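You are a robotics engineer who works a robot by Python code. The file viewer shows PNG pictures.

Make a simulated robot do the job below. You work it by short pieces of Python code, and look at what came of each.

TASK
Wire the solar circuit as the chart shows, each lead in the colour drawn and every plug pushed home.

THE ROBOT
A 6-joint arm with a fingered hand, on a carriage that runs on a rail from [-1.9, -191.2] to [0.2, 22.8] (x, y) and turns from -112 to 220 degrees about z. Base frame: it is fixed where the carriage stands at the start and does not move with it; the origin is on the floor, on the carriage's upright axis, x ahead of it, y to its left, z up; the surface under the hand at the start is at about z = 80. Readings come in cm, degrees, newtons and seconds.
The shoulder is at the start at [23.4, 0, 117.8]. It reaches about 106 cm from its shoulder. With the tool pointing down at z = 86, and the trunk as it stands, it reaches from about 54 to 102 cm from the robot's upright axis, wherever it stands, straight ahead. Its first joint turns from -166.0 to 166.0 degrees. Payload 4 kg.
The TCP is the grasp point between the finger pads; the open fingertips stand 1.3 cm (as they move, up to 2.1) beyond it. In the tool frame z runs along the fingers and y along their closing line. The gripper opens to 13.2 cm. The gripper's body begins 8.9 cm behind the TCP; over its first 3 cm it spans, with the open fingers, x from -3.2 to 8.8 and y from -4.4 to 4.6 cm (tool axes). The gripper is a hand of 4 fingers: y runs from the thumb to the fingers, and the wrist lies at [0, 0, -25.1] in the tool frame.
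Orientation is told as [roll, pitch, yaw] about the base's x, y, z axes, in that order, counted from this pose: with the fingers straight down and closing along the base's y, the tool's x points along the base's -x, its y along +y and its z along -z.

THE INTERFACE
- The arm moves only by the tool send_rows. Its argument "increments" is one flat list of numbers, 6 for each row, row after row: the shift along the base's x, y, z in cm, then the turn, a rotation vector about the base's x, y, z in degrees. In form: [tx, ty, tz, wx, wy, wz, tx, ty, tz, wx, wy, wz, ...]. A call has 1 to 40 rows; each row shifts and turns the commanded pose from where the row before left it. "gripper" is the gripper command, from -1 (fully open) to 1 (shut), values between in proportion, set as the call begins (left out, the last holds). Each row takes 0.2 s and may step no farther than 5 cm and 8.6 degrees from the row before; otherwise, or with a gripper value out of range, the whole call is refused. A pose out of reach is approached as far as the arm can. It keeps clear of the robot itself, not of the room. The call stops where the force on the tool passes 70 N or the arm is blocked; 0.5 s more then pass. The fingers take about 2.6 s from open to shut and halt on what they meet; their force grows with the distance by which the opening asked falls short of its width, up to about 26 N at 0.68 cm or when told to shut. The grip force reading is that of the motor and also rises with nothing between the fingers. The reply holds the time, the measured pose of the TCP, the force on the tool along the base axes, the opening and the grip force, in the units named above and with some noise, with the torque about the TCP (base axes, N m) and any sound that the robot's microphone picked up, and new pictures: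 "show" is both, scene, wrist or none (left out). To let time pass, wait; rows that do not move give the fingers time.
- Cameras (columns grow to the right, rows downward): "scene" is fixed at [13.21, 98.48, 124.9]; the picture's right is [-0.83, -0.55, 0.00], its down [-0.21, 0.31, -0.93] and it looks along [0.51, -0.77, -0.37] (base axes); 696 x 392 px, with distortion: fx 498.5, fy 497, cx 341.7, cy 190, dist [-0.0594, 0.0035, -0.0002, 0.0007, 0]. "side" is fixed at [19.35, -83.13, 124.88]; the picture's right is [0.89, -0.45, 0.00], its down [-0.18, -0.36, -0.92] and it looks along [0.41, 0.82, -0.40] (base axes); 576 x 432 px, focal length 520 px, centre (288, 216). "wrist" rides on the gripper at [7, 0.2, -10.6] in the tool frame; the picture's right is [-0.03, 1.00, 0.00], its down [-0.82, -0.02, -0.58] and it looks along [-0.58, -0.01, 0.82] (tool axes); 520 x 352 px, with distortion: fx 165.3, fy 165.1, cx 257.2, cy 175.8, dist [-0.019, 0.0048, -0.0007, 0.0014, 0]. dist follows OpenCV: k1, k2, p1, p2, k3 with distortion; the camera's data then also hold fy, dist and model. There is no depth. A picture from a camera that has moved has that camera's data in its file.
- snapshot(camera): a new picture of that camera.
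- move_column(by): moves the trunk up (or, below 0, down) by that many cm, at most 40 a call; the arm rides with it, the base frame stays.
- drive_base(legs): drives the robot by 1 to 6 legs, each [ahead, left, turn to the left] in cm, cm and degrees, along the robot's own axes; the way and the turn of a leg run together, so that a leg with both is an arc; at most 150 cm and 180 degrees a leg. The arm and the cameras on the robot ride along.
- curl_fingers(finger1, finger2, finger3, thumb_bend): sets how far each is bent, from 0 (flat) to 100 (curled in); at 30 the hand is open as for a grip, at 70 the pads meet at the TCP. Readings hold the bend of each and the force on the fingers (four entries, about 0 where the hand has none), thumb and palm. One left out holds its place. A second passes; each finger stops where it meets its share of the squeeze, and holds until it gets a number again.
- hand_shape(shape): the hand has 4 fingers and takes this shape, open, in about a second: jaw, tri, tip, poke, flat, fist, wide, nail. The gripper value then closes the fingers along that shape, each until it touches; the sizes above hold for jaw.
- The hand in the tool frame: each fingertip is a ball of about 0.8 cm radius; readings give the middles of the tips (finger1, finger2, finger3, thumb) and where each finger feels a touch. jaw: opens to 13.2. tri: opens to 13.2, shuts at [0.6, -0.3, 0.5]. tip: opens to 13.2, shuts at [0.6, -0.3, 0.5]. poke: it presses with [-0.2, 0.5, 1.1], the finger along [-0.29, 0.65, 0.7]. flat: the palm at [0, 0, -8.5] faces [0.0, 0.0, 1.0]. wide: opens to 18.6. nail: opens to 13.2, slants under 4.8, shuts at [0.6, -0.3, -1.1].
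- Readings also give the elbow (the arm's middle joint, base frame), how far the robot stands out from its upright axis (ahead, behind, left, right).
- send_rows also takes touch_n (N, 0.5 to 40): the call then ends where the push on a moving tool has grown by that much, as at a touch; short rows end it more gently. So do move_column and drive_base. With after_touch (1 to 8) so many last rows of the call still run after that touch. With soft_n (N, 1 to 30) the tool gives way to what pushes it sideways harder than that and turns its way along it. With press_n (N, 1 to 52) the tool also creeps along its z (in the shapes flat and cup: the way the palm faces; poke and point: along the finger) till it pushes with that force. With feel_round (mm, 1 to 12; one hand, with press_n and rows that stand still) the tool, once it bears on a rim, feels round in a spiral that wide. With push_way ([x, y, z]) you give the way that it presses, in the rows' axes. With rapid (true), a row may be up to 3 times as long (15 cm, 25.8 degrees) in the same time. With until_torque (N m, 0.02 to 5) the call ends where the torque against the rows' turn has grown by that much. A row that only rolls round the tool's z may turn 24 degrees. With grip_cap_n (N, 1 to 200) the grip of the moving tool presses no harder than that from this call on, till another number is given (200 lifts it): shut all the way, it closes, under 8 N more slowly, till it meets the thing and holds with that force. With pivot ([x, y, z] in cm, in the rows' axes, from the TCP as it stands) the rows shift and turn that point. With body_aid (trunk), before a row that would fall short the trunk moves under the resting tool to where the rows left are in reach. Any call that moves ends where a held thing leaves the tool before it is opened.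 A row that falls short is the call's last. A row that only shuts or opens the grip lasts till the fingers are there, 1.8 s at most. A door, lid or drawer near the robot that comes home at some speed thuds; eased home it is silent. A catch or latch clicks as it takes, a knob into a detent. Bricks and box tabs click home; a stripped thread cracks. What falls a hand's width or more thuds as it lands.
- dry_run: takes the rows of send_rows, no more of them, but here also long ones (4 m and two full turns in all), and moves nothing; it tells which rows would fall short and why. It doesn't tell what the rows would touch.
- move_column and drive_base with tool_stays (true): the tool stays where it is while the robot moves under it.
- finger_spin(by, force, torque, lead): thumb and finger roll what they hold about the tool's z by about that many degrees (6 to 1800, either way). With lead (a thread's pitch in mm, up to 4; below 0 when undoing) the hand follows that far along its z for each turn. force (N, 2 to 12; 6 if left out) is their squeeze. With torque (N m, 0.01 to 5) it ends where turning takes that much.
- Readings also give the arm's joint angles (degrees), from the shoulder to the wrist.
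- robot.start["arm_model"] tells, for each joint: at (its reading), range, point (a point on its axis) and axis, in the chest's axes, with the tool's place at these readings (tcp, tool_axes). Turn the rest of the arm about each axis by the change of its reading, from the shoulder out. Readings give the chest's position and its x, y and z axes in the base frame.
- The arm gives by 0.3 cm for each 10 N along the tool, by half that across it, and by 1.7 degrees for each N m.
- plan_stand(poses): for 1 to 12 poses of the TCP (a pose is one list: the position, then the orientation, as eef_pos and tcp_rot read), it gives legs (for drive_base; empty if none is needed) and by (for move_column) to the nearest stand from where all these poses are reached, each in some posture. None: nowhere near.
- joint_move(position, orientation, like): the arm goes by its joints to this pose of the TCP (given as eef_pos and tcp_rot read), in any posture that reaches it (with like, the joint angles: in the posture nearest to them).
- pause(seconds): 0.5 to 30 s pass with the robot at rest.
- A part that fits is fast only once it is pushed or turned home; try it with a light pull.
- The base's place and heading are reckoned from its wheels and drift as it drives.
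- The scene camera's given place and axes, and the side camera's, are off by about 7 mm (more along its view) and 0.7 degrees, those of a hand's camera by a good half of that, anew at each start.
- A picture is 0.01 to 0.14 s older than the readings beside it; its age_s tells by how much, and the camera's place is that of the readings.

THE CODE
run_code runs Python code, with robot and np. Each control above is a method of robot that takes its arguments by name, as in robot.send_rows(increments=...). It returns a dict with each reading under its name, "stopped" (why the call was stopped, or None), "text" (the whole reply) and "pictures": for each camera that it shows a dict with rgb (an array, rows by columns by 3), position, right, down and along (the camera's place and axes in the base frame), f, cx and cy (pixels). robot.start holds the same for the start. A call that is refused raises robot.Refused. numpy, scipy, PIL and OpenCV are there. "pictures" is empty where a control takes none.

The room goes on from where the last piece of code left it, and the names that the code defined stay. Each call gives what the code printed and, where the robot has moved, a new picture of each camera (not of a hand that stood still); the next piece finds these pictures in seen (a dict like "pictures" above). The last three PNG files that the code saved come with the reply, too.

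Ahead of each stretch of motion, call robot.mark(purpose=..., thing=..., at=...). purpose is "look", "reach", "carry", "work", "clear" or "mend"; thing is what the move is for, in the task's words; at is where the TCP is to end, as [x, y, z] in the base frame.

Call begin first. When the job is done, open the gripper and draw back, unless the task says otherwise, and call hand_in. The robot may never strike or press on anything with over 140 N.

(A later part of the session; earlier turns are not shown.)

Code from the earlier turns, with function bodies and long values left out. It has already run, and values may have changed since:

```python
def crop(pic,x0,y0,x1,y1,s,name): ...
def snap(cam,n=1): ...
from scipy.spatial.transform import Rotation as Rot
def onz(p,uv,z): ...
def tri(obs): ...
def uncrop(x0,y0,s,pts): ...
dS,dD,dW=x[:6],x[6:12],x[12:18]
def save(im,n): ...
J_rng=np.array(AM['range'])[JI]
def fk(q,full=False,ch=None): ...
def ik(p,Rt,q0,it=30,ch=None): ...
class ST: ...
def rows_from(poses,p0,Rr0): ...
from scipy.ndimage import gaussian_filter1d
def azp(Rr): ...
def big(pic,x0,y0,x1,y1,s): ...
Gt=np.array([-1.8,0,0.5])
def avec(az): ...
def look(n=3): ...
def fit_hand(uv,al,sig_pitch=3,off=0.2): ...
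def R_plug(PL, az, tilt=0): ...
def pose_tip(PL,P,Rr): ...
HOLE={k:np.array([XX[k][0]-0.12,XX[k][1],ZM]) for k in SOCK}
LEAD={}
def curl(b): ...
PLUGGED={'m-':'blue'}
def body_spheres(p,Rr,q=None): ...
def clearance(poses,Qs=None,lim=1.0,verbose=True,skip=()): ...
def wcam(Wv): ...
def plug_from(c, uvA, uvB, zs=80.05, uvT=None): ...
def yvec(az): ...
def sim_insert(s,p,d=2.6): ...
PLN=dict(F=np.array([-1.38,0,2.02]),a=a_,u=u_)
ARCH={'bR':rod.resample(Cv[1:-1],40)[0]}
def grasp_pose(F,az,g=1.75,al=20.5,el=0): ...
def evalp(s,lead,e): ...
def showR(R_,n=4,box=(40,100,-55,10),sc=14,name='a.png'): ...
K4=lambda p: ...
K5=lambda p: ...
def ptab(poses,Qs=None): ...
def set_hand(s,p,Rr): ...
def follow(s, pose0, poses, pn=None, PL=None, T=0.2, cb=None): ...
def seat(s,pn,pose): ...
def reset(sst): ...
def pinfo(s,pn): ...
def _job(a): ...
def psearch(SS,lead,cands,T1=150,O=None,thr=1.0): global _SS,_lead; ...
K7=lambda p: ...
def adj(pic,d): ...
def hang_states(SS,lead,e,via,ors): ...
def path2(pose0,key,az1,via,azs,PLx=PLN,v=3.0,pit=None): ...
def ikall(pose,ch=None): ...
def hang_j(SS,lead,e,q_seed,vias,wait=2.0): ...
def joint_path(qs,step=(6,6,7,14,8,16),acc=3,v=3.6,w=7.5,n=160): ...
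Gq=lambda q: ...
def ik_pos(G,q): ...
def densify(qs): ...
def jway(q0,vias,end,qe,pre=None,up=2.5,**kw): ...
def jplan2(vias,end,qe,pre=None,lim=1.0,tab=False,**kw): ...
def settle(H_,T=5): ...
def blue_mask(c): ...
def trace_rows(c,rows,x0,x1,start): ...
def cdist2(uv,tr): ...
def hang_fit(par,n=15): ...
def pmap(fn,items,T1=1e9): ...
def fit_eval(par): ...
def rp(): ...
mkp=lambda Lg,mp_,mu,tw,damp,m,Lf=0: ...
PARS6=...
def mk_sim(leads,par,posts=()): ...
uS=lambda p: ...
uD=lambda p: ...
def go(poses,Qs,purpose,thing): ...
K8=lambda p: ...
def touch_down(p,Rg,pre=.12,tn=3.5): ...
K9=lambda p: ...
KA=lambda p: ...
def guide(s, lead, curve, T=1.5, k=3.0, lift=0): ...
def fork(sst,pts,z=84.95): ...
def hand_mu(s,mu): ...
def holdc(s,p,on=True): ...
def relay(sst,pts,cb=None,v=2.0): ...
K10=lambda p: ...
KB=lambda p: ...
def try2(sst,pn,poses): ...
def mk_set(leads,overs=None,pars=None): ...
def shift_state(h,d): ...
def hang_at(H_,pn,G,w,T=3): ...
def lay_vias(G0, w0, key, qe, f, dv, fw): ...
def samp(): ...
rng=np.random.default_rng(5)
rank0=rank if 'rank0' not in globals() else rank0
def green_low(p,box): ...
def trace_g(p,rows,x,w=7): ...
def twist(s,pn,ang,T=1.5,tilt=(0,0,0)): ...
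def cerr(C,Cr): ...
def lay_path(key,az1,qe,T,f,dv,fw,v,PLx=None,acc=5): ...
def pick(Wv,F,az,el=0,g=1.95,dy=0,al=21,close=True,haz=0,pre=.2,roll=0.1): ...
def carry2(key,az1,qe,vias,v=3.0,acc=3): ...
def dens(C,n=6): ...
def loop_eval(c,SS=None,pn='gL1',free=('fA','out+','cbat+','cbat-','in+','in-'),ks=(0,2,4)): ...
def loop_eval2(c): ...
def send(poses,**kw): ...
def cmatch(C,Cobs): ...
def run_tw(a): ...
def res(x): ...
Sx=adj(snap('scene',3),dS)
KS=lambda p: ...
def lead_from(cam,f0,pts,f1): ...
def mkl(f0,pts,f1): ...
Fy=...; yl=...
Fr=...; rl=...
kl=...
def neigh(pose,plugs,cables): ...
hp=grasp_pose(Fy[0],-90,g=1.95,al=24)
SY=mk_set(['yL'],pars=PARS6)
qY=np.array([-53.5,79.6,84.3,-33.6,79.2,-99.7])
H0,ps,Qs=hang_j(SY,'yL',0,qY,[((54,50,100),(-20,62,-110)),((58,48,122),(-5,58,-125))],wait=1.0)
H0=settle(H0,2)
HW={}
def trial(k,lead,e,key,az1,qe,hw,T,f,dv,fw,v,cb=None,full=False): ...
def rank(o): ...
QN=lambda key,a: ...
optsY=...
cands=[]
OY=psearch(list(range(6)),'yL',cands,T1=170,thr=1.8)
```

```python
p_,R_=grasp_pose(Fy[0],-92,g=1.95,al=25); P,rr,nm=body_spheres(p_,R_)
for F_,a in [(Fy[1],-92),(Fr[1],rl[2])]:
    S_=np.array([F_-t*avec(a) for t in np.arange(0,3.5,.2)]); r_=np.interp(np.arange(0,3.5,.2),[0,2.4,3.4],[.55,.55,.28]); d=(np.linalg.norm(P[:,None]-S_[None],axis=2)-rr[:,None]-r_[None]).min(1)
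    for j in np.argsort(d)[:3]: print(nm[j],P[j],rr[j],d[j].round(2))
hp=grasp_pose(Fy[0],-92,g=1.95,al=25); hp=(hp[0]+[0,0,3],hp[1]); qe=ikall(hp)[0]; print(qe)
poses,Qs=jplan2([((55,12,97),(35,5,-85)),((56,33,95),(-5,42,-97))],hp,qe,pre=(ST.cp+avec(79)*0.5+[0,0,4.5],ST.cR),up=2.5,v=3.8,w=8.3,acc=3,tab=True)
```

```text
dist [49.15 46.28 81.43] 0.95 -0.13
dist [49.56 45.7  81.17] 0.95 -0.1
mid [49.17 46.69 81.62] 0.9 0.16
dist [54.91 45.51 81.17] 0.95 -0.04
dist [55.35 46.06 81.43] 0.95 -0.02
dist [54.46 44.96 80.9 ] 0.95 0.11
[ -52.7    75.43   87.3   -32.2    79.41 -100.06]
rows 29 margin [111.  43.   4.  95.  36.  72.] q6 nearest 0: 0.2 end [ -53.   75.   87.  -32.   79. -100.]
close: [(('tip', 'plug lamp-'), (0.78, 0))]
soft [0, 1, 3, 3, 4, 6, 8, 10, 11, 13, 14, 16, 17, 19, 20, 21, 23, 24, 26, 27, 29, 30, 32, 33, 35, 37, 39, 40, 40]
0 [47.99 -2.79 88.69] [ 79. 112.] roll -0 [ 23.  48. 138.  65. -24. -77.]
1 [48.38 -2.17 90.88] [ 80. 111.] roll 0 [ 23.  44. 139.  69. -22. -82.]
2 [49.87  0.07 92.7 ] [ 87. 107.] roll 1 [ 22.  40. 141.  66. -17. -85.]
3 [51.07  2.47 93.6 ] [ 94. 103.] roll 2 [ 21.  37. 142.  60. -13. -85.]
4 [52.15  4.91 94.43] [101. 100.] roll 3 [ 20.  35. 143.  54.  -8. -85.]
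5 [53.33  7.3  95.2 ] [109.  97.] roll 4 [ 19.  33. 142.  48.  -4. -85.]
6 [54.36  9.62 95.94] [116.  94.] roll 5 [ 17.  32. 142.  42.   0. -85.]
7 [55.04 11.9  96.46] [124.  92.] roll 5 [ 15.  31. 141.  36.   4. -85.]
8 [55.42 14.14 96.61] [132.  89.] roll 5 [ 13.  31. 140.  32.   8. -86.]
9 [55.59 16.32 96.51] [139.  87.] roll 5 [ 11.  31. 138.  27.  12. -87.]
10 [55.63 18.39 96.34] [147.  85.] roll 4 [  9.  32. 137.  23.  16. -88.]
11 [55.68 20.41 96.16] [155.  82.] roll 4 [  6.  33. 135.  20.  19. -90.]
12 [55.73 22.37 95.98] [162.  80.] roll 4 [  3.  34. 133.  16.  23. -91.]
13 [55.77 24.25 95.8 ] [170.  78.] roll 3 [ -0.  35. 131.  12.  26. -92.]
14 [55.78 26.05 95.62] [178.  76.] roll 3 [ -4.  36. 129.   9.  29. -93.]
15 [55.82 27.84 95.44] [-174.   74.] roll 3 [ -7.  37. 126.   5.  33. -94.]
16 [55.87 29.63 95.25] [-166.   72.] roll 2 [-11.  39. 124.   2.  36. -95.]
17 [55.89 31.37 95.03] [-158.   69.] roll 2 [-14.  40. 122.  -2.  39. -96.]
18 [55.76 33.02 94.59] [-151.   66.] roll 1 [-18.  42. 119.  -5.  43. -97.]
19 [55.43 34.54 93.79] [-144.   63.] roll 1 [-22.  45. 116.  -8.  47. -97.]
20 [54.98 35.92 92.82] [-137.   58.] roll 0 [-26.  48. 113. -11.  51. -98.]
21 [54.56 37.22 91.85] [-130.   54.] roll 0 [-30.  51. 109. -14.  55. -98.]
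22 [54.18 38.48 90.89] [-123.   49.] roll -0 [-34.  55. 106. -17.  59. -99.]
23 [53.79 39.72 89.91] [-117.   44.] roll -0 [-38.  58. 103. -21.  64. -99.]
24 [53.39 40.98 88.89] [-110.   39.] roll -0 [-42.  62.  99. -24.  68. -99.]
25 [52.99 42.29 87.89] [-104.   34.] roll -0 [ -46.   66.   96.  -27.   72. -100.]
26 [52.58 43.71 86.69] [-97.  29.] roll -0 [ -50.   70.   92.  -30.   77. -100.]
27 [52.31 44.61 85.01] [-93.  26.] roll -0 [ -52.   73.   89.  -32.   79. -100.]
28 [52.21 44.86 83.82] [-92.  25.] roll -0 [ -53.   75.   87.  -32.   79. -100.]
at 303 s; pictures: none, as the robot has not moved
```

```python
def joint_path(qs,step=(6,6,7,14,8,16),acc=3,v=3.6,w=7.5,n=160):
    qs=np.array(qs,float); step=np.array(step,float); P0=np.array([fk(q,ch=ST.chest)[0] for q in qs])
    d=np.maximum((np.abs(np.diff(qs,axis=0))/step).max(1),np.linalg.norm(np.diff(P0,axis=0),axis=1)/v); s_=np.r_[0,np.cumsum(d)]; u=np.linspace(0,s_[-1],n); m=n-1
    Q=np.c_[[np.interp(u,s_,qs[:,k]) for k in range(6)]].T
    if len(qs)>2:
        Ae=np.r_[2*Q[0]-Q[m:0:-1],Q,2*Q[-1]-Q[-2:-m-2:-1]]; Q=gaussian_filter1d(Ae,0.6/(u[1]-u[0]),axis=0,mode='nearest')[m:m+n]
    PR=[fk(q,ch=ST.chest) for q in Q]; P=np.array([a[0] for a in PR]); Rs=Rot.from_matrix(np.array([a[1] for a in PR]))
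    ds=np.max([np.linalg.norm(np.diff(P,axis=0),axis=1)/v,np.degrees((Rs[1:]*Rs[:-1].inv()).magnitude())/w,np.abs(np.diff(Q,axis=0)/step).max(1)],axis=0)
    s2=np.r_[0,np.cumsum(ds)]; L=s2[-1]; N=int(np.ceil(L))
    def prof(N): return np.minimum(1,np.minimum(np.arange(1,N+1),np.arange(N,0,-1))/acc)
    while prof(N).sum()<L: N+=1
    sp=prof(N); t=np.cumsum(sp)/sp.sum()*L
    x=np.where(Q[:-1,4]*Q[1:,4]<0)[0]
    if len(x)==1:   # straddle the straight-wrist point
        i=x[0]; tc=s2[i]+(s2[i+1]-s2[i])*abs(Q[i,4])/abs(Q[i+1,4]-Q[i,4])
        if 1.5<tc<L-1.5:
            def half(Lh):
                n_=1
                while np.minimum(1,np.arange(1,n_+1)/acc).sum()<Lh-.03*n_: n_+=1
                sp=np.minimum(1,np.arange(1,n_+1)/acc); return np.cumsum(sp)/sp.sum()*Lh
            t=np.r_[half(tc-.5),(L-half(L-tc-.5))[::-1],L]
    Qn=np.c_[[np.interp(t,s2,Q[:,k]) for k in range(6)]].T
    return [fk(q,ch=ST.chest) for q in Qn],np.r_[[qs[0]],Qn]
poses,Qs=jplan2([((54,6,96.5),(53,9,-84)),((55.5,31,95),(0,45,-95))],hp,qe,pre=(ST.cp+avec(79)*0.5+[0,0,4.5],ST.cR),up=2.5,v=3.8,w=8.2,acc=3,tab=True)
rw=rows_from(poses,ST.cp,ST.cR); print(np.linalg.norm(rw[:,3:],axis=1).max())
```

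```text
rows 30 margin [111.  43.   7.  94.  36.  72.] q6 nearest 0: 3.8 end [ -53.   75.   87.  -32.   79. -100.]
close: [(('tip', 'plug lamp-'), (0.65, 0)), (('dist', 'plug lamp-'), (0.98, 0))]
soft [0, 1, 3, 3, 4, 5, 7, 8, 9, 11, 12, 13, 15, 16, 18, 19, 21, 22, 24, 25, 26, 28, 29, 31, 33, 35, 36, 38, 40, 40]
0 [47.97 -2.82 88.49] [ 79. 112.] roll -0 [ 23.  48. 137.  65. -24. -76.]
1 [48.16 -2.49 90.36] [ 79. 111.] roll 0 [ 23.  45. 138.  69. -22. -81.]
2 [49.24 -1.1  92.39] [ 81. 107.] roll 2 [ 24.  40. 140.  70. -17. -85.]
3 [50.54  0.68 93.46] [ 84. 101.] roll 3 [ 25.  37. 140.  66. -11. -85.]
4 [51.83  2.51 94.44] [88. 96.] roll 5 [ 25.  35. 140.  62.  -4. -85.]
5 [53.34  4.76 95.54] [92. 90.] roll 7 [ 26.  33. 139.  56.   4. -84.]
6 [54.23  7.19 96.15] [99. 86.] roll 7 [ 25.  32. 138.  51.  10. -85.]
7 [54.58  9.53 96.21] [107.  83.] roll 7 [ 23.  32. 137.  46.  14. -86.]
8 [54.72 11.78 96.12] [115.  81.] roll 6 [ 21.  33. 137.  41.  17. -86.]
9 [54.84 13.94 96.  ] [122.  79.] roll 6 [ 19.  33. 135.  37.  20. -87.]
10 [54.93 16.02 95.88] [131.  77.] roll 6 [ 16.  34. 134.  32.  23. -88.]
11 [54.98 18.02 95.76] [139.  75.] roll 6 [ 13.  35. 133.  28.  26. -89.]
12 [55.04 19.94 95.65] [147.  73.] roll 5 [ 10.  36. 131.  24.  29. -90.]
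13 [55.12 21.82 95.54] [155.  72.] roll 5 [  7.  37. 129.  20.  31. -91.]
14 [55.17 23.63 95.43] [163.  71.] roll 5 [  3.  38. 127.  16.  34. -92.]
15 [55.22 25.4  95.31] [171.  69.] roll 4 [ -1.  39. 125.  12.  37. -92.]
16 [55.3  27.16 95.19] [179.  68.] roll 4 [ -5.  40. 123.   8.  39. -93.]
17 [55.37 28.89 95.06] [-172.   66.] roll 3 [ -8.  41. 121.   5.  42. -94.]
18 [55.34 30.58 94.78] [-164.   64.] roll 2 [-12.  42. 119.   1.  45. -95.]
19 [55.13 32.2  94.16] [-156.   62.] roll 2 [-17.  44. 116.  -2.  48. -95.]
20 [54.78 33.71 93.29] [-149.   58.] roll 1 [-21.  47. 113.  -6.  51. -96.]
21 [54.42 35.12 92.38] [-141.   54.] roll 1 [-25.  50. 110.  -9.  55. -97.]
22 [54.1  36.49 91.5 ] [-134.   50.] roll 0 [-29.  53. 107. -13.  59. -97.]
23 [53.8  37.83 90.62] [-127.   46.] roll 0 [-33.  56. 104. -16.  62. -98.]
24 [53.48 39.16 89.68] [-119.   42.] roll -0 [-37.  59. 101. -19.  66. -98.]
25 [53.16 40.52 88.74] [-112.   38.] roll -0 [-41.  63.  98. -23.  70. -99.]
26 [52.85 41.95 87.82] [-105.   33.] roll -0 [-45.  66.  95. -26.  73. -99.]
27 [52.53 43.51 86.73] [-98.  29.] roll -0 [ -49.   70.   92.  -29.   77. -100.]
28 [52.3  44.56 85.07] [-93.  26.] roll -0 [ -52.   73.   89.  -32.   79. -100.]
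29 [52.21 44.86 83.82] [-92.  25.] roll -0 [ -53.   75.   87.  -32.   79. -100.]
8.432814360210257
at 303 s; pictures: none, as the robot has not moved
```

```python
r=go(poses,Qs,'reach','first plug of the second yellow lead')
Wv=look(); crop(Wv,225,135,305,225,12,'a.png'); crop(Wv,180,130,340,260,6,'b.png')
```

```text
dry: every row is in reach
fingertips at the last pose, as now bent (base frame): [[50.4, 45.1, 87.8], [50.3, 45.0, 83.8], [54.0, 44.8, 83.8], [54.2, 44.7, 87.8]]
t 309.8 stop None pos [51.98, 44.59, 85.59] rot [0.0, 64.7, 87.5] F [0.4, -0.5, -0.6] w 2.28 g 0.1 ff [0.0, 0.1, 0.0, 0.1, 0.1, 0.0] q [-52.6, 75.3, 0.0, 87.6, -31.8, 79.1, -99.9]
   err [-0.22  0.04 -0.07] [ 0.3  -0.01 -0.5 ]
at 310 s; pictures: scene, wrist, side, a.png, b.png
```

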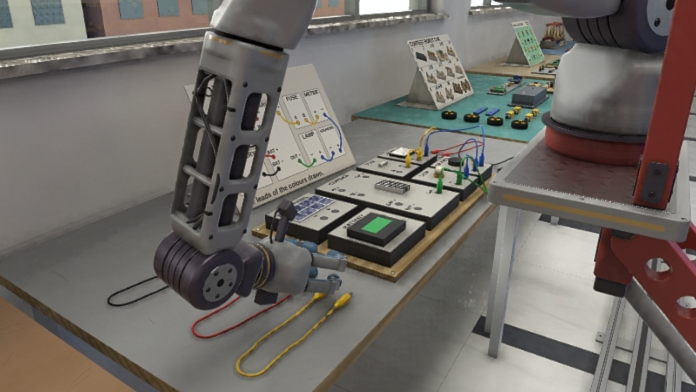

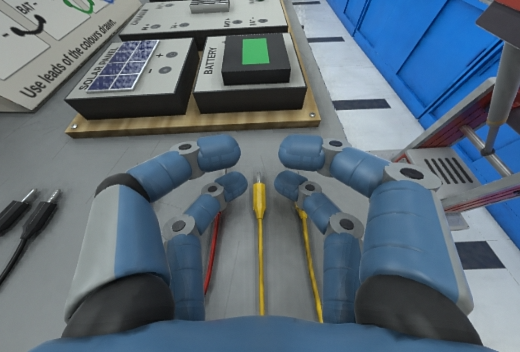

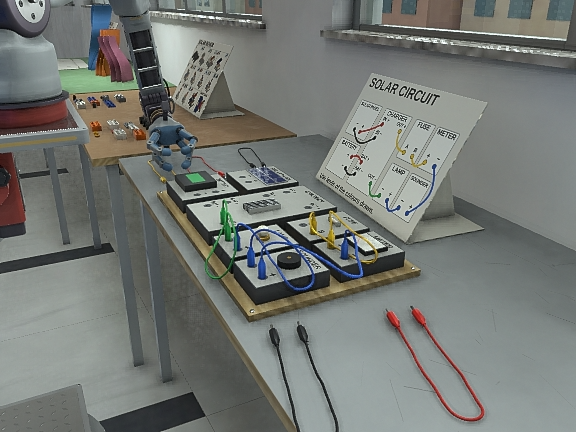

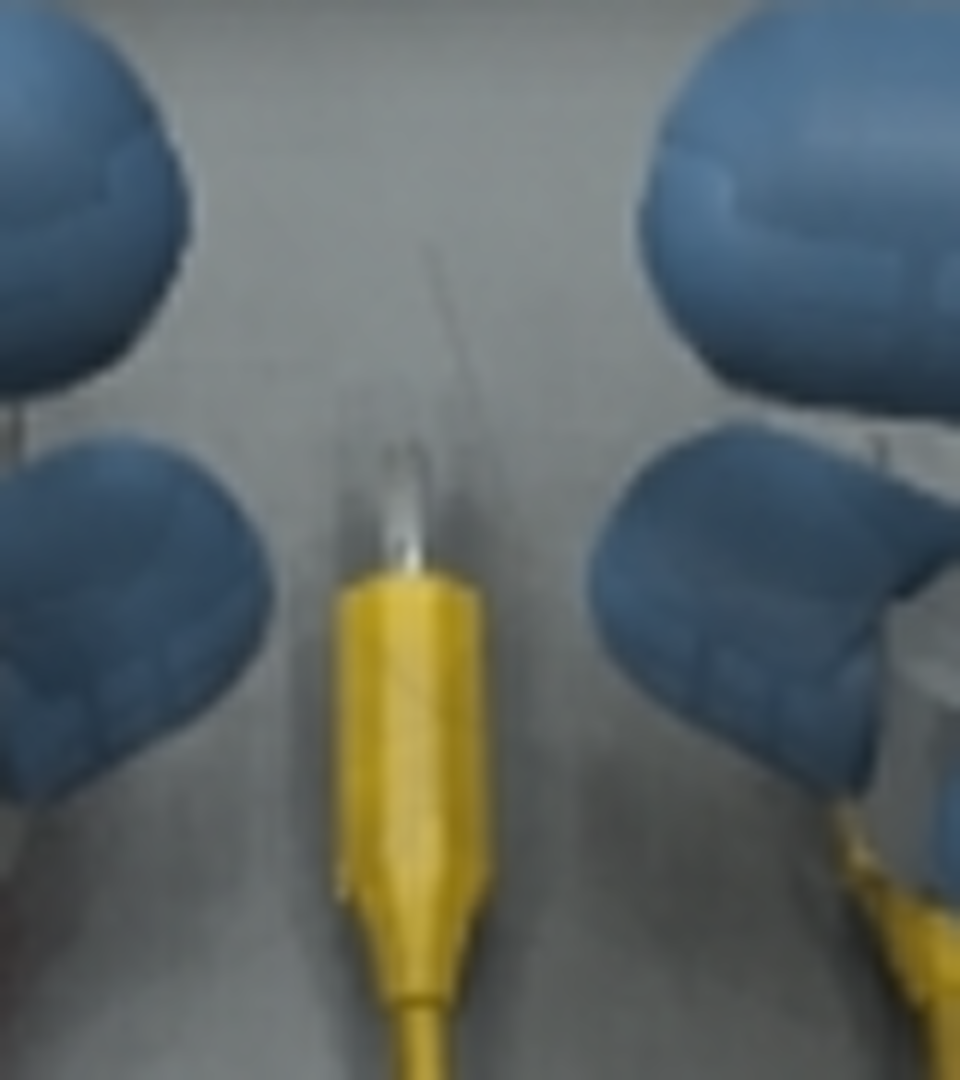

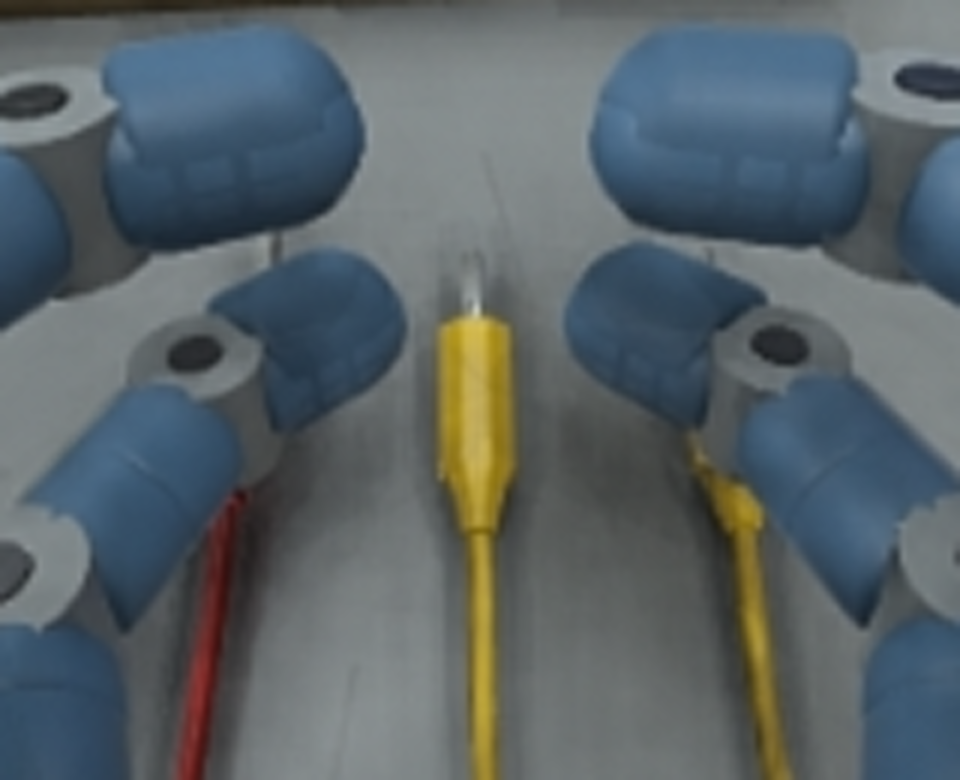

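```python
cw=wcam(Wv)
Fq,azq=plug_from(cw,K4([(408,573)]),K4([(420,1003)]),zs=80.05,uvT=K4([(404,440)]))
print('twin',onz(cw,uncrop(180,130,6,[(740,525)]),80.85),'red',onz(cw,uncrop(180,130,6,[(238,497)]),80.85))
robot.mark(purpose='reach',thing='first plug of the second yellow lead',at=[float(x) for x in grasp_pose(Fq,azq,g=1.95,al=25)[0]])
curl(65.3)
Wg=pick(Wv,Fq,azq,al=25,dy=-0.05)
```

```text
pin 1.56 F [52.22 43.45 80.6 ] az -91.6 len 3.43
twin [[48.48 46.99 80.85]] red [[55.96 46.15 80.85]]
curl 65.3 bend [70.0, 65.0, 65.0, 51.0] ff [0.1, 0.0, 0.0, 0.0, 0.1, 0.0] F [0.19, -0.19, 0.03] [[1.79, 1.7, -1.34], [-1.9, 1.61, 0.48], [-1.82, -1.63, 0.44], [1.87, -2.0, -1.12]] None None
close: [(('dist', 'table'), (0.05, 0)), (('tip', 'table'), (0.12, 0))]
t 314.5 stop None pos [52.55, 44.88, 82.73] rot [-1.0, 65.1, 87.7] F [0.7, 0.9, 6.5] w 2.33 g 2.8 ff [0.0, 1.8, 4.3, 0.1, 0.0, 0.0] q [-52.9, 79.4, 0.0, 83.2, -32.6, 79.5, -99.8]
   err [ 0.06 -0.11  0.66] [ 0.25 -0.34 -0.24]
G [52.57 45.18 80.89] mean [-0.23, 0.04, 5.96] [None, [-2.35, 1.64, 1.46], [-2.31, -1.51, 1.43], None]
curl 75 bend [70.0, 67.0, 70.0, 52.0] ff [0.1, 10.0, 5.1, 0.1, 0.1, 0.0] F [-1.68, 0.52, 5.2] [[1.79, 1.7, -1.34], [-1.75, 1.32, 0.35], [-1.78, -1.01, 0.29], [1.87, -2.0, -1.12]] [None, [-2.07, 0.79, 0.92], [-1.95, -0.39, 0.36], None] None
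at 316 s; pictures: scene, wrist, side, a.png
```

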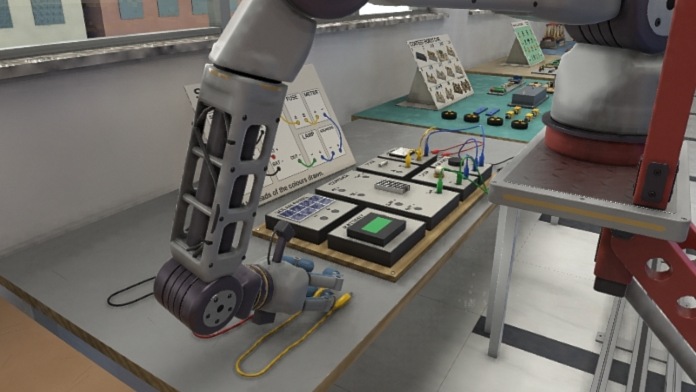

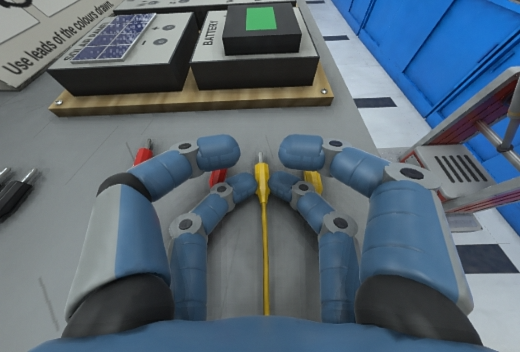

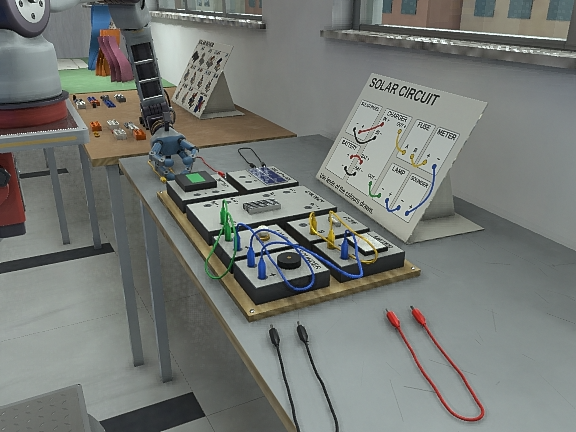

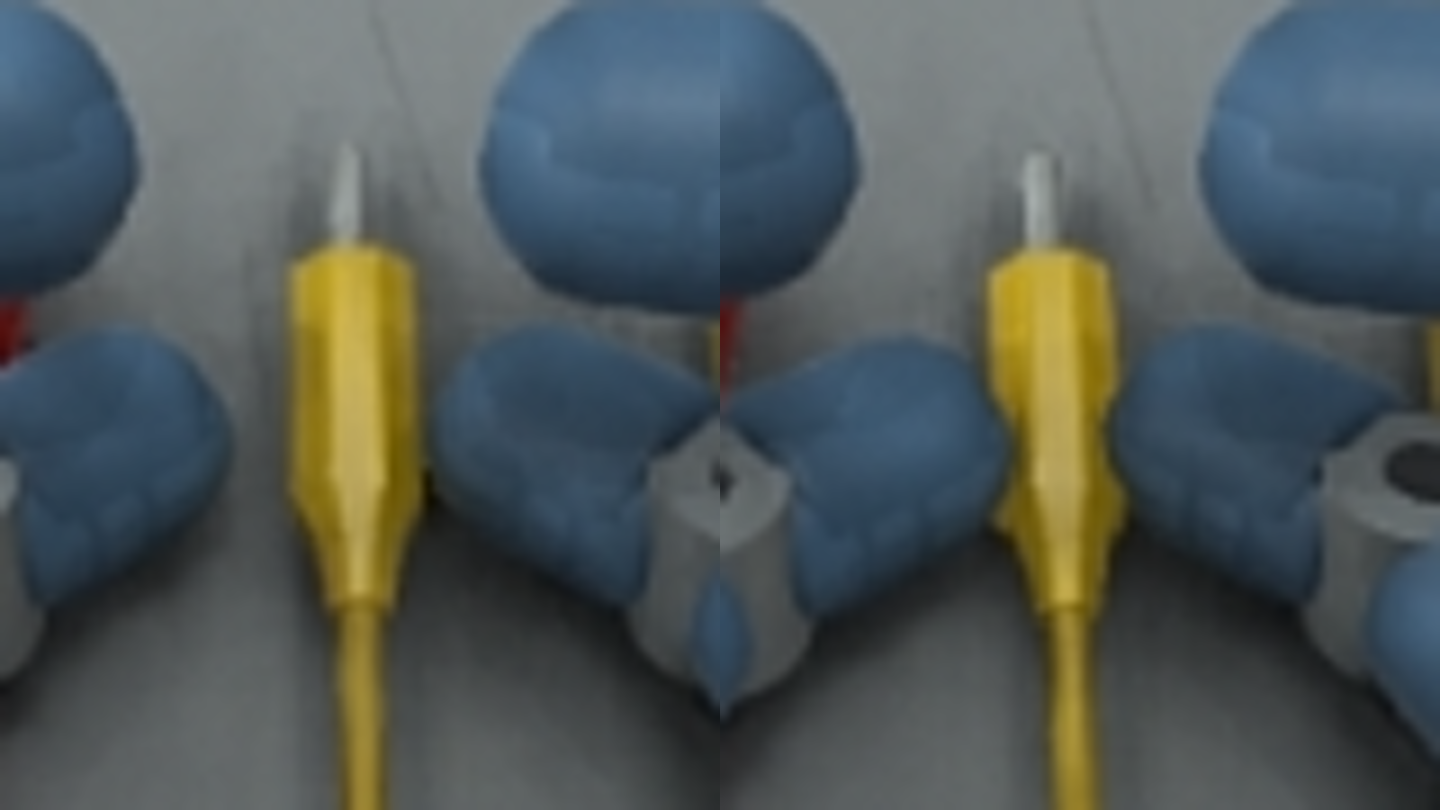

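```python
PL=fit_hand(K5([(1040,150),(1048,247),(1062,490),(1069,612)]),25)
SYr=mk_set(['yL','rL'],pars=PARS6[:3])
def lift_try(vias,v=3.2,verbose=True):
    poses,Qs=jplan2(vias,None,None,pre=(ST.cp+[0,0,2.2],ST.cR),acc=4,v=v,w=8.2)
    for sst in SYr:
        s=reset(sst); r0=s.curve('rL'); s.hold('yL0'); tr=[]
        follow(s,(ST.cp,ST.cR),poses,'yL0',cb=lambda s:tr.append(s.curve('yL')[-1].copy())); s.wait(.5)
        print('red moved %.2f'%np.abs(s.curve('rL')-r0).max(),'end',s.curve('yL')[-1].round(1))
    if verbose: print(np.array(tr).round(1).tolist())
    return poses,Qs
poses,Qs=lift_try([((51,52,100),(-22,62,-106)),((51,48,121),(-12,58,-112)),((54,38,126),(-5,58,-108)),((64.6,10.4,124.4),(0,62,-80))]); ptab(poses,Qs)
```

```text
F [-1.15  0.    2.25] pitch 24.8 yaw -1.9 g 1.95 tip [-0.48 -0.05  3.7 ] res [ 0.04 -0.92 -0.06  1.28  0.09 -0.54 -0.06 -0.44 -0.27 -0.08]
rows 28 margin [111.  38.  24. 131.  35.  61.] q6 nearest 0: 58.0 end [ 14.  11. 109.   0.  62. -80.]
close: [(('dist', 'table'), (0.66, 0)), (('tip', 'table'), (0.72, 0))]
soft [40, 41, 41, 42, 43, 45, 46, 47, 48, 48, 49, 50, 51, 52, 51, 50, 49, 47, 45, 44, 42, 41, 40, 39, 38, 37, 37, 37]
red moved 0.20 end [66.3  2.  85.5]
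red moved 0.97 end [66.3  0.7 86.9]
red moved 0.50 end [65.5  0.4 86.1]
[[47.9, 41.5, 80.5], [47.9, 41.5, 80.5], [47.9, 41.5, 80.5], [47.9, 41.5, 80.5], [48.0, 41.5, 80.5], [47.9, 41.5, 80.6], [47.5, 41.5, 80.5], [47.5, 41.5, 80.5], [47.5, 41.5, 80.5], [47.2, 41.4, 80.2], [47.1, 41.4, 80.1], [47.0, 41.4, 80.1], [47.0, 41.5, 80.0], [48.6, 45.8, 80.3], [53.8, 56.2, 82.9], [58.8, 60.5, 87.4], [60.3, 52.3, 87.3], [57.9, 36.2, 86.3], [55.5, 25.1, 88.2], [57.5, 26.6, 86.8], [63.4, 35.5, 86.4], [68.6, 38.2, 88.8], [69.6, 28.9, 87.0], [66.4, 13.1, 85.7], [63.4, 3.4, 87.3], [65.4, 5.3, 85.9], [71.0, 13.9, 85.3], [74.5, 17.9, 86.8]]
0 [52.5  45.42 81.52] [-91.  25.] roll -0 [ -53.   79.   84.  -33.   80. -100.]
1 [52.48 45.7  83.1 ] [-91.  26.] roll -0 [ -53.   76.   86.  -32.   79. -101.]
2 [52.36 46.42 85.43] [-92.  29.] roll 0 [ -53.   72.   89.  -31.   77. -101.]
3 [52.09 47.56 88.44] [-93.  34.] roll 0 [ -53.   66.   93.  -29.   74. -102.]
4 [51.83 48.74 91.45] [-93.  39.] roll -0 [ -53.   60.   97.  -27.   71. -103.]
5 [51.55 49.91 94.46] [-94.  44.] roll -1 [ -53.   54.  101.  -25.   68. -104.]
6 [51.29 51.07 97.52] [-94.  50.] roll -1 [ -53.   48.  104.  -24.   65. -105.]
7 [ 51.12  51.69 100.74] [-95.  55.] roll -2 [ -52.   42.  107.  -22.   62. -106.]
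8 [ 51.11  51.36 103.98] [-97.  59.] roll -2 [ -51.   37.  110.  -20.   61. -107.]
9 [ 51.09  50.74 107.18] [-99.  63.] roll -3 [ -50.   31.  112.  -19.   61. -108.]
10 [ 51.11  50.14 110.39] [-101.   67.] roll -4 [ -48.   26.  114.  -17.   60. -109.]
11 [ 51.09  49.51 113.61] [-103.   71.] roll -5 [ -47.   20.  116.  -16.   59. -110.]
12 [ 51.11  48.89 116.86] [-105.   75.] roll -6 [ -46.   14.  118.  -14.   59. -111.]
13 [ 51.25  47.9  119.99] [-107.   80.] roll -6 [ -44.    9.  119.  -12.   58. -111.]
14 [ 52.05  45.61 122.19] [-113.   84.] roll -7 [ -39.    5.  120.  -10.   58. -111.]
15 [ 52.99  42.77 123.69] [-121.   86.] roll -6 [ -34.    2.  121.   -8.   58. -110.]
16 [ 53.76  39.8  125.06] [-129.   89.] roll -5 [ -29.   -1.  122.   -6.   58. -109.]
17 [ 54.68  36.78 125.78] [-137.   90.] roll -5 [ -24.   -2.  123.   -5.   58. -107.]
18 [ 55.82  33.8  125.75] [-145.   90.] roll -4 [ -19.   -2.  122.   -4.   59. -104.]
19 [ 56.94  30.79 125.58] [-153.   90.] roll -3 [ -14.   -1.  122.   -4.   59. -101.]
20 [ 58.13  27.77 125.42] [-161.   90.] roll -3 [-10.  -0. 121.  -3.  59. -98.]
21 [ 59.3   24.66 125.24] [-169.   89.] roll -2 [ -5.   1. 119.  -3.  60. -94.]
22 [ 60.54  21.5  125.07] [-177.   89.] roll -2 [ -0.   3. 117.  -2.  60. -91.]
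23 [ 61.74  18.31 124.88] [175.  89.] roll -1 [  4.   5. 115.  -1.  61. -88.]
24 [ 62.96  15.16 124.71] [167.  89.] roll -1 [  8.   7. 113.  -1.  61. -85.]
25 [ 63.85  12.8  124.57] [162.  89.] roll -1 [ 11.   9. 111.  -0.  62. -82.]
26 [ 64.37  11.2  124.46] [158.  89.] roll -0 [ 13.  10. 109.  -0.  62. -81.]
27 [ 64.6  10.4 124.4] [156.  88.] roll -0 [ 14.  11. 109.   0.  62. -80.]
at 316 s; pictures: none, as the robot has not moved
```

```python
q_now=ik(ST.cp,ST.cR,ST.q,ch=ST.chest)[0]
def lift_path(c): return jway(q_now,c['vias'],None,None,pre=(ST.cp+[0,0,2.2],ST.cR),acc=c['acc'],v=c['v'],w=8.2)
def lift_eval(c):
    poses,Qs=lift_path(c); out=[]
    for sst in SYr[:2]:
        s=reset(sst); r0=s.curve('rL'); s.hold('yL0'); tr=[]; cb=lambda s:tr.append(s.curve('yL')[-1].copy())
        follow(s,(ST.cp,ST.cR),poses+[poses[-1]]*6,'yL0',cb=cb); tr=np.array(tr); G=np.array([p+R_@Gt-5.4*avec(azp(R_)[0]) for p,R_ in poses+[poses[-1]]*6])
        air=G[:,2]>121; sw=np.linalg.norm((tr-G)[air,:2],axis=1).max(); m=(tr[:,1]<34)&(tr[:,0]<57)&(tr[:,1]>22)
        out.append((round(np.abs(s.curve('rL')-r0).max(),2),round(sw,1),round(np.ptp(tr[-6:,:2],axis=0).max(),1),round(tr[m,2].min() if m.any() else 99,1)))
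    o=np.array(out); return o[:,0].max()*3+o[:,1].mean()+.5*o[:,2].mean()+.08*len(poses)+3*max(0,86.2-o[:,3].min()),out,len(poses)
cs=[]
for i in range(300):
    cs.append(dict(vias=[([round(rng.uniform(49,52.5),1),round(rng.uniform(43,50),1),100],(-22,62,-106)),([round(rng.uniform(47.5,51),1),round(rng.uniform(38,44),1),round(rng.uniform(118,122),1)],(-12,58,round(rng.uniform(-128,-108)))),
      ([round(rng.uniform(50,56),1),round(rng.uniform(32,38),1),126.5],(-5,58,round(rng.uniform(-120,-100)))),((64.6,10.4,124.4),(0,62,-80))],acc=int(rng.integers(4,9)),v=round(rng.uniform(2.2,3.2),1)))
OL=pmap(lift_eval,cs,T1=120); OL.sort(key=lambda o:o[1][0]); print(len(OL))
for c,o in OL[:5]: print(c,o)
```

```text
29
{'vias': [([49.2, 44.3, 100], (-22, 62, -106)), ([47.5, 38.4, 120.0], (-12, 58, -114)), ([53.9, 35.5, 126.5], (-5, 58, -110)), ((64.6, 10.4, 124.4), (0, 62, -80))], 'acc': 5, 'v': 2.7} (np.float64(12.86), [(np.float64(0.41), np.float64(4.8), np.float64(7.2), 99), (np.float64(0.85), np.float64(4.6), np.float64(5.0), 99)], 32)
{'vias': [([50.0, 44.0, 100], (-22, 62, -106)), ([48.1, 38.3, 119.9], (-12, 58, -124)), ([52.6, 37.5, 126.5], (-5, 58, -112)), ((64.6, 10.4, 124.4), (0, 62, -80))], 'acc': 8, 'v': 2.3} (np.float64(13.274999999999999), [(np.float64(0.33), np.float64(4.0), np.float64(5.3), 99), (np.float64(1.25), np.float64(4.3), np.float64(3.4), 99)], 40)
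{'vias': [([51.1, 44.1, 100], (-22, 62, -106)), ([48.0, 39.3, 120.4], (-12, 58, -124)), ([52.0, 32.2, 126.5], (-5, 58, -107)), ((64.6, 10.4, 124.4), (0, 62, -80))], 'acc': 6, 'v': 3.1} (np.float64(13.565000000000001), [(np.float64(0.3), np.float64(4.6), np.float64(7.1), np.float64(86.7)), (np.float64(0.92), np.float64(5.2), np.float64(6.6), np.float64(87.7))], 31)
{'vias': [([49.7, 45.8, 100], (-22, 62, -106)), ([49.3, 39.2, 121.8], (-12, 58, -124)), ([52.6, 37.3, 126.5], (-5, 58, -104)), ((64.6, 10.4, 124.4), (0, 62, -80))], 'acc': 7, 'v': 2.3} (np.float64(14.285), [(np.float64(0.34), np.float64(4.1), np.float64(5.4), 99), (np.float64(1.27), np.float64(5.1), np.float64(5.3), 99)], 40)
{'vias': [([51.7, 45.1, 100], (-22, 62, -106)), ([49.1, 38.9, 121.3], (-12, 58, -121)), ([50.5, 33.8, 126.5], (-5, 58, -115)), ((64.6, 10.4, 124.4), (0, 62, -80))], 'acc': 6, 'v': 3.1} (np.float64(14.515), [(np.float64(0.29), np.float64(5.1), np.float64(7.5), np.float64(86.6)), (np.float64(0.92), np.float64(6.0), np.float64(7.4), np.float64(87.5))], 31)
at 316 s; pictures: none, as the robot has not moved
```

```python
c=dict(OL[0][0]); c['acc']=6
poses,Qs=lift_path(c); print(len(poses),np.minimum(Qs-J_rng[:,0],J_rng[:,1]-Qs).min(0).round(0)); clearance(poses,Qs,0.3)
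r=go(poses,Qs,'carry','second yellow lead to the charger')
robot.pause(seconds=1.0)
S=adj(snap('scene',2),dS);D=adj(snap('side',2),dD); Wv=look(); crop(Wv,225,135,305,225,12,'b.png')
save(np.hstack([big(S,300,130,380,210,8),big(D,265,130,345,210,8)]),'a.png')
```

```text
33 [111.  38.  18. 131.  35.  59.]
close: [(('dist', 'table'), (0.3, 0))]
dry: every row is in reach
fingertips at the last pose, as now bent (base frame): [[62.1, 13.5, 126.2], [65.1, 11.6, 124.3], [64.2, 9.5, 124.5], [60.5, 10.0, 126.0]]
t 322.8 stop None pos [62.94, 11.05, 124.81] rot [0.0, 1.3, -23.7] F [0.1, 0.2, -0.3] w 2.33 g 5.1 ff [0.1, 5.1, 5.0, 0.1, 0.1, 0.1] q [14.0, 10.4, 0.0, 109.1, 0.3, 61.7, -80.2]
   err [-0.02 -0.07 -0.14] [ 0.16 -0.29 -0.04]
at 324 s; pictures: scene, wrist, side, b.png, a.png
```

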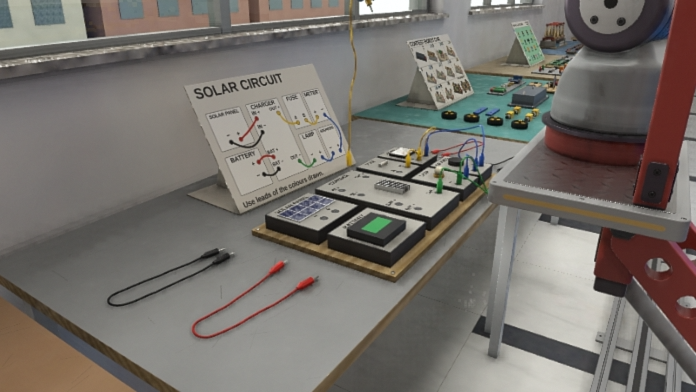

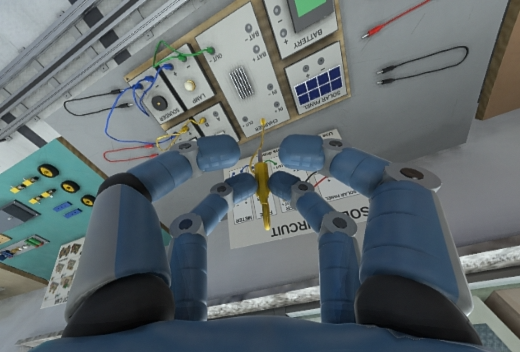

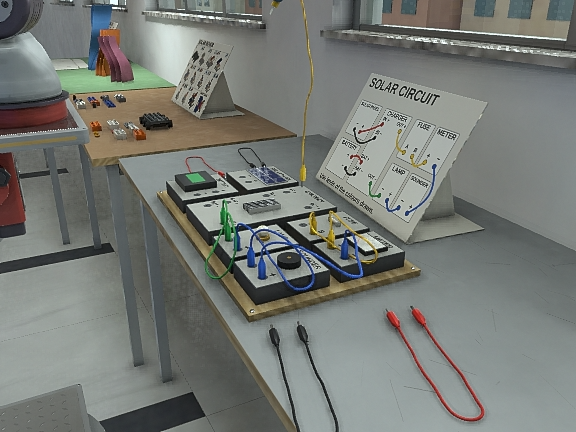

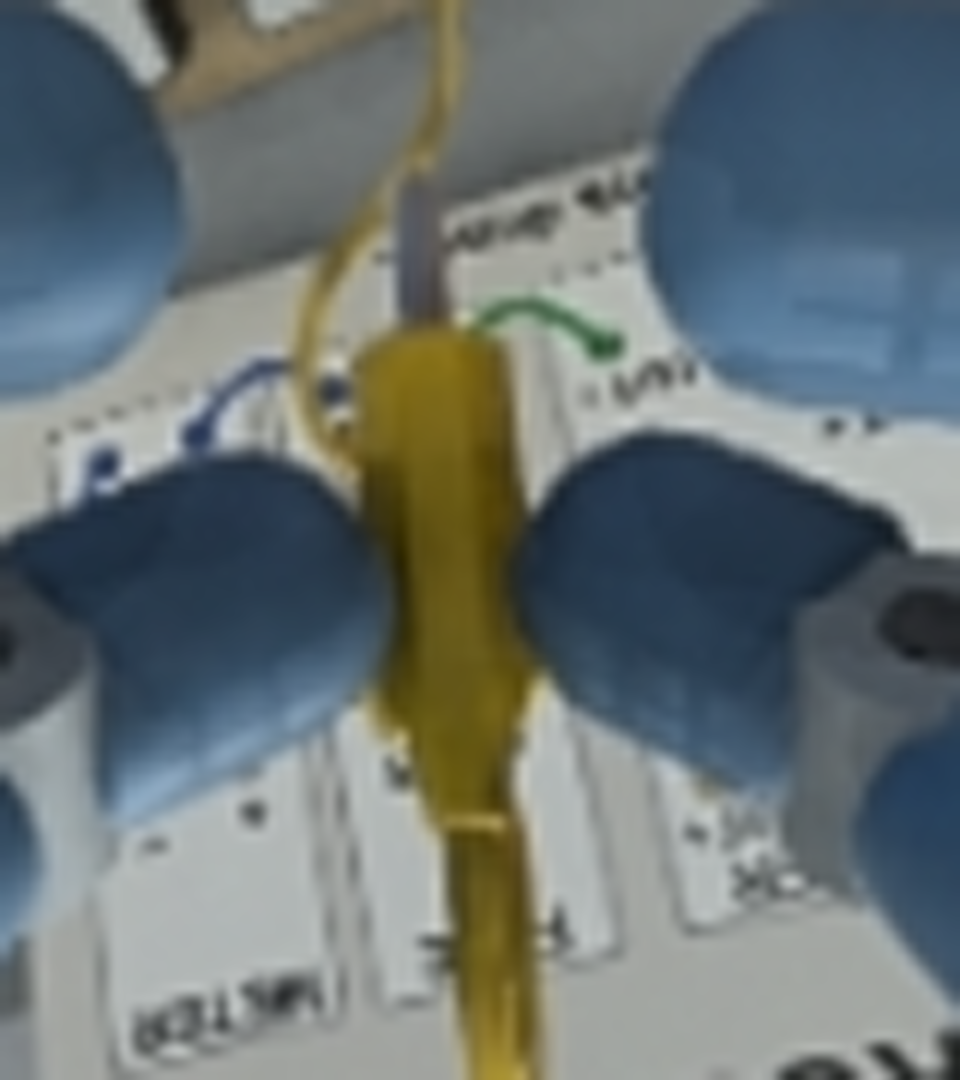

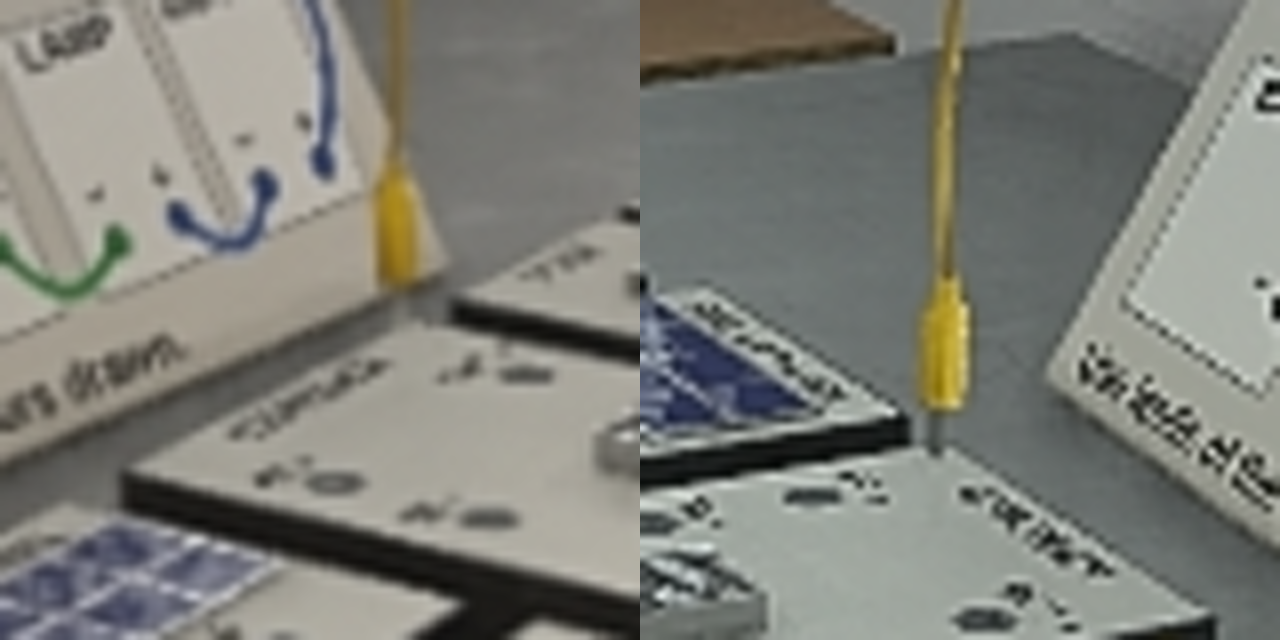

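```python
S=adj(snap('scene',2),dS);D=adj(snap('side',2),dD)
def colmask(p,col):
    im=p['rgb'].astype(float); R_,G_,B_=im[...,0],im[...,1],im[...,2]
    return {'y':(R_+G_)/2-B_,'r':R_-(G_+B_)/2,'k':-(R_+G_+B_)/3}[col]
def trace_c(p,col,rows,x,w=5):
    m=colmask(p,col); out=[]
    for y in rows:
        xs=np.arange(int(round(x))-w,int(round(x))+w+1); v=m[y,xs]; v=np.clip(v-np.median(v),0,None); v=np.clip(v-.3*v.max(),0,None)
        if v.sum()>0: x=(xs*v).sum()/v.sum(); out.append((x,y))
    return np.array(out)
def hang3d(tS,tD):
    return np.array([min((tri([(S,a),(D,u)]) for a in tS if abs(a[1]-u[1])<25),key=lambda t:np.abs(t[1]).sum())[0] for u in tD])
tS=trace_c(S,'y',range(163,1,-1),349.5); tD=trace_c(D,'y',range(178,4,-6),302.5)
Cr=hang3d(tS,tD)[::-1]; print(Cr[::2])
face=tri([(S,uncrop(300,130,8,[(398,288)])[0]),(D,uncrop(265,130,8,[(303,410)])[0])]); print(face)
tipR=face[0]-[0.1,0,1.55]
PL=fit_hand(K4([(420,175),(432,330),(np.nan,np.nan),(474,820)]),25)
Hn=[]
for h in H0:
    hh=hang_at([h],'yL0',ST.cp+ST.cR@Gt,ST.q[3:],T=2)[0]; Hn.append(hh)
for ang in (-45,-30,-15,0,15):
    s=reset(Hn[0][:2]); twist(s,'yL0',ang); h=settle([(s,s.state(),Hn[0][2],Hn[0][3])],3)[0]; C=reset(h[:2]).curve('yL'); print(ang,np.sqrt((cerr(C,Cr)**2).mean()).round(2),C[-1],C[8])
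```

```text
[[ 69.15   9.1  121.71]
 [ 69.4    8.7  119.69]
 [ 69.5    8.27 117.55]
 [ 69.61   8.   115.37]
 [ 69.63   7.06 113.37]
 [ 69.64   6.3  111.24]
 [ 69.66   6.32 108.96]
 [ 69.72   7.41 106.53]
 [ 69.61   8.46 103.97]
 [ 69.58   8.77 101.57]
 [ 69.48   8.77  99.15]
 [ 69.45   9.08  96.56]
 [ 69.43   9.12  94.04]
 [ 69.61   9.22  91.33]
 [ 69.5    9.1   88.74]]
(array([69.45,  9.04, 88.13]), [array([-0.07, -0.13]), array([-0.08,  0.14])])
F [-1.05 -0.03  2.21] pitch 28.5 yaw -3.2 g 1.95 tip [-0.29 -0.11  3.61] res [-0.45  0.77  0.51 -0.75 -0.18  0.25  0.05  1.17]
-45 2.18 [69.78 11.72 85.7 ] [ 69.74   9.96 109.68]
-30 1.41 [69.98 10.55 85.52] [ 69.67   8.82 109.5 ]
-15 0.67 [69.89  9.38 85.41] [ 69.35   7.71 109.39]
0 0.51 [69.54  8.26 85.37] [ 68.79   6.67 109.35]
15 1.2 [68.95  7.25 85.41] [ 68.01   5.77 109.39]
at 324 s; pictures: none, as the robot has not moved
```

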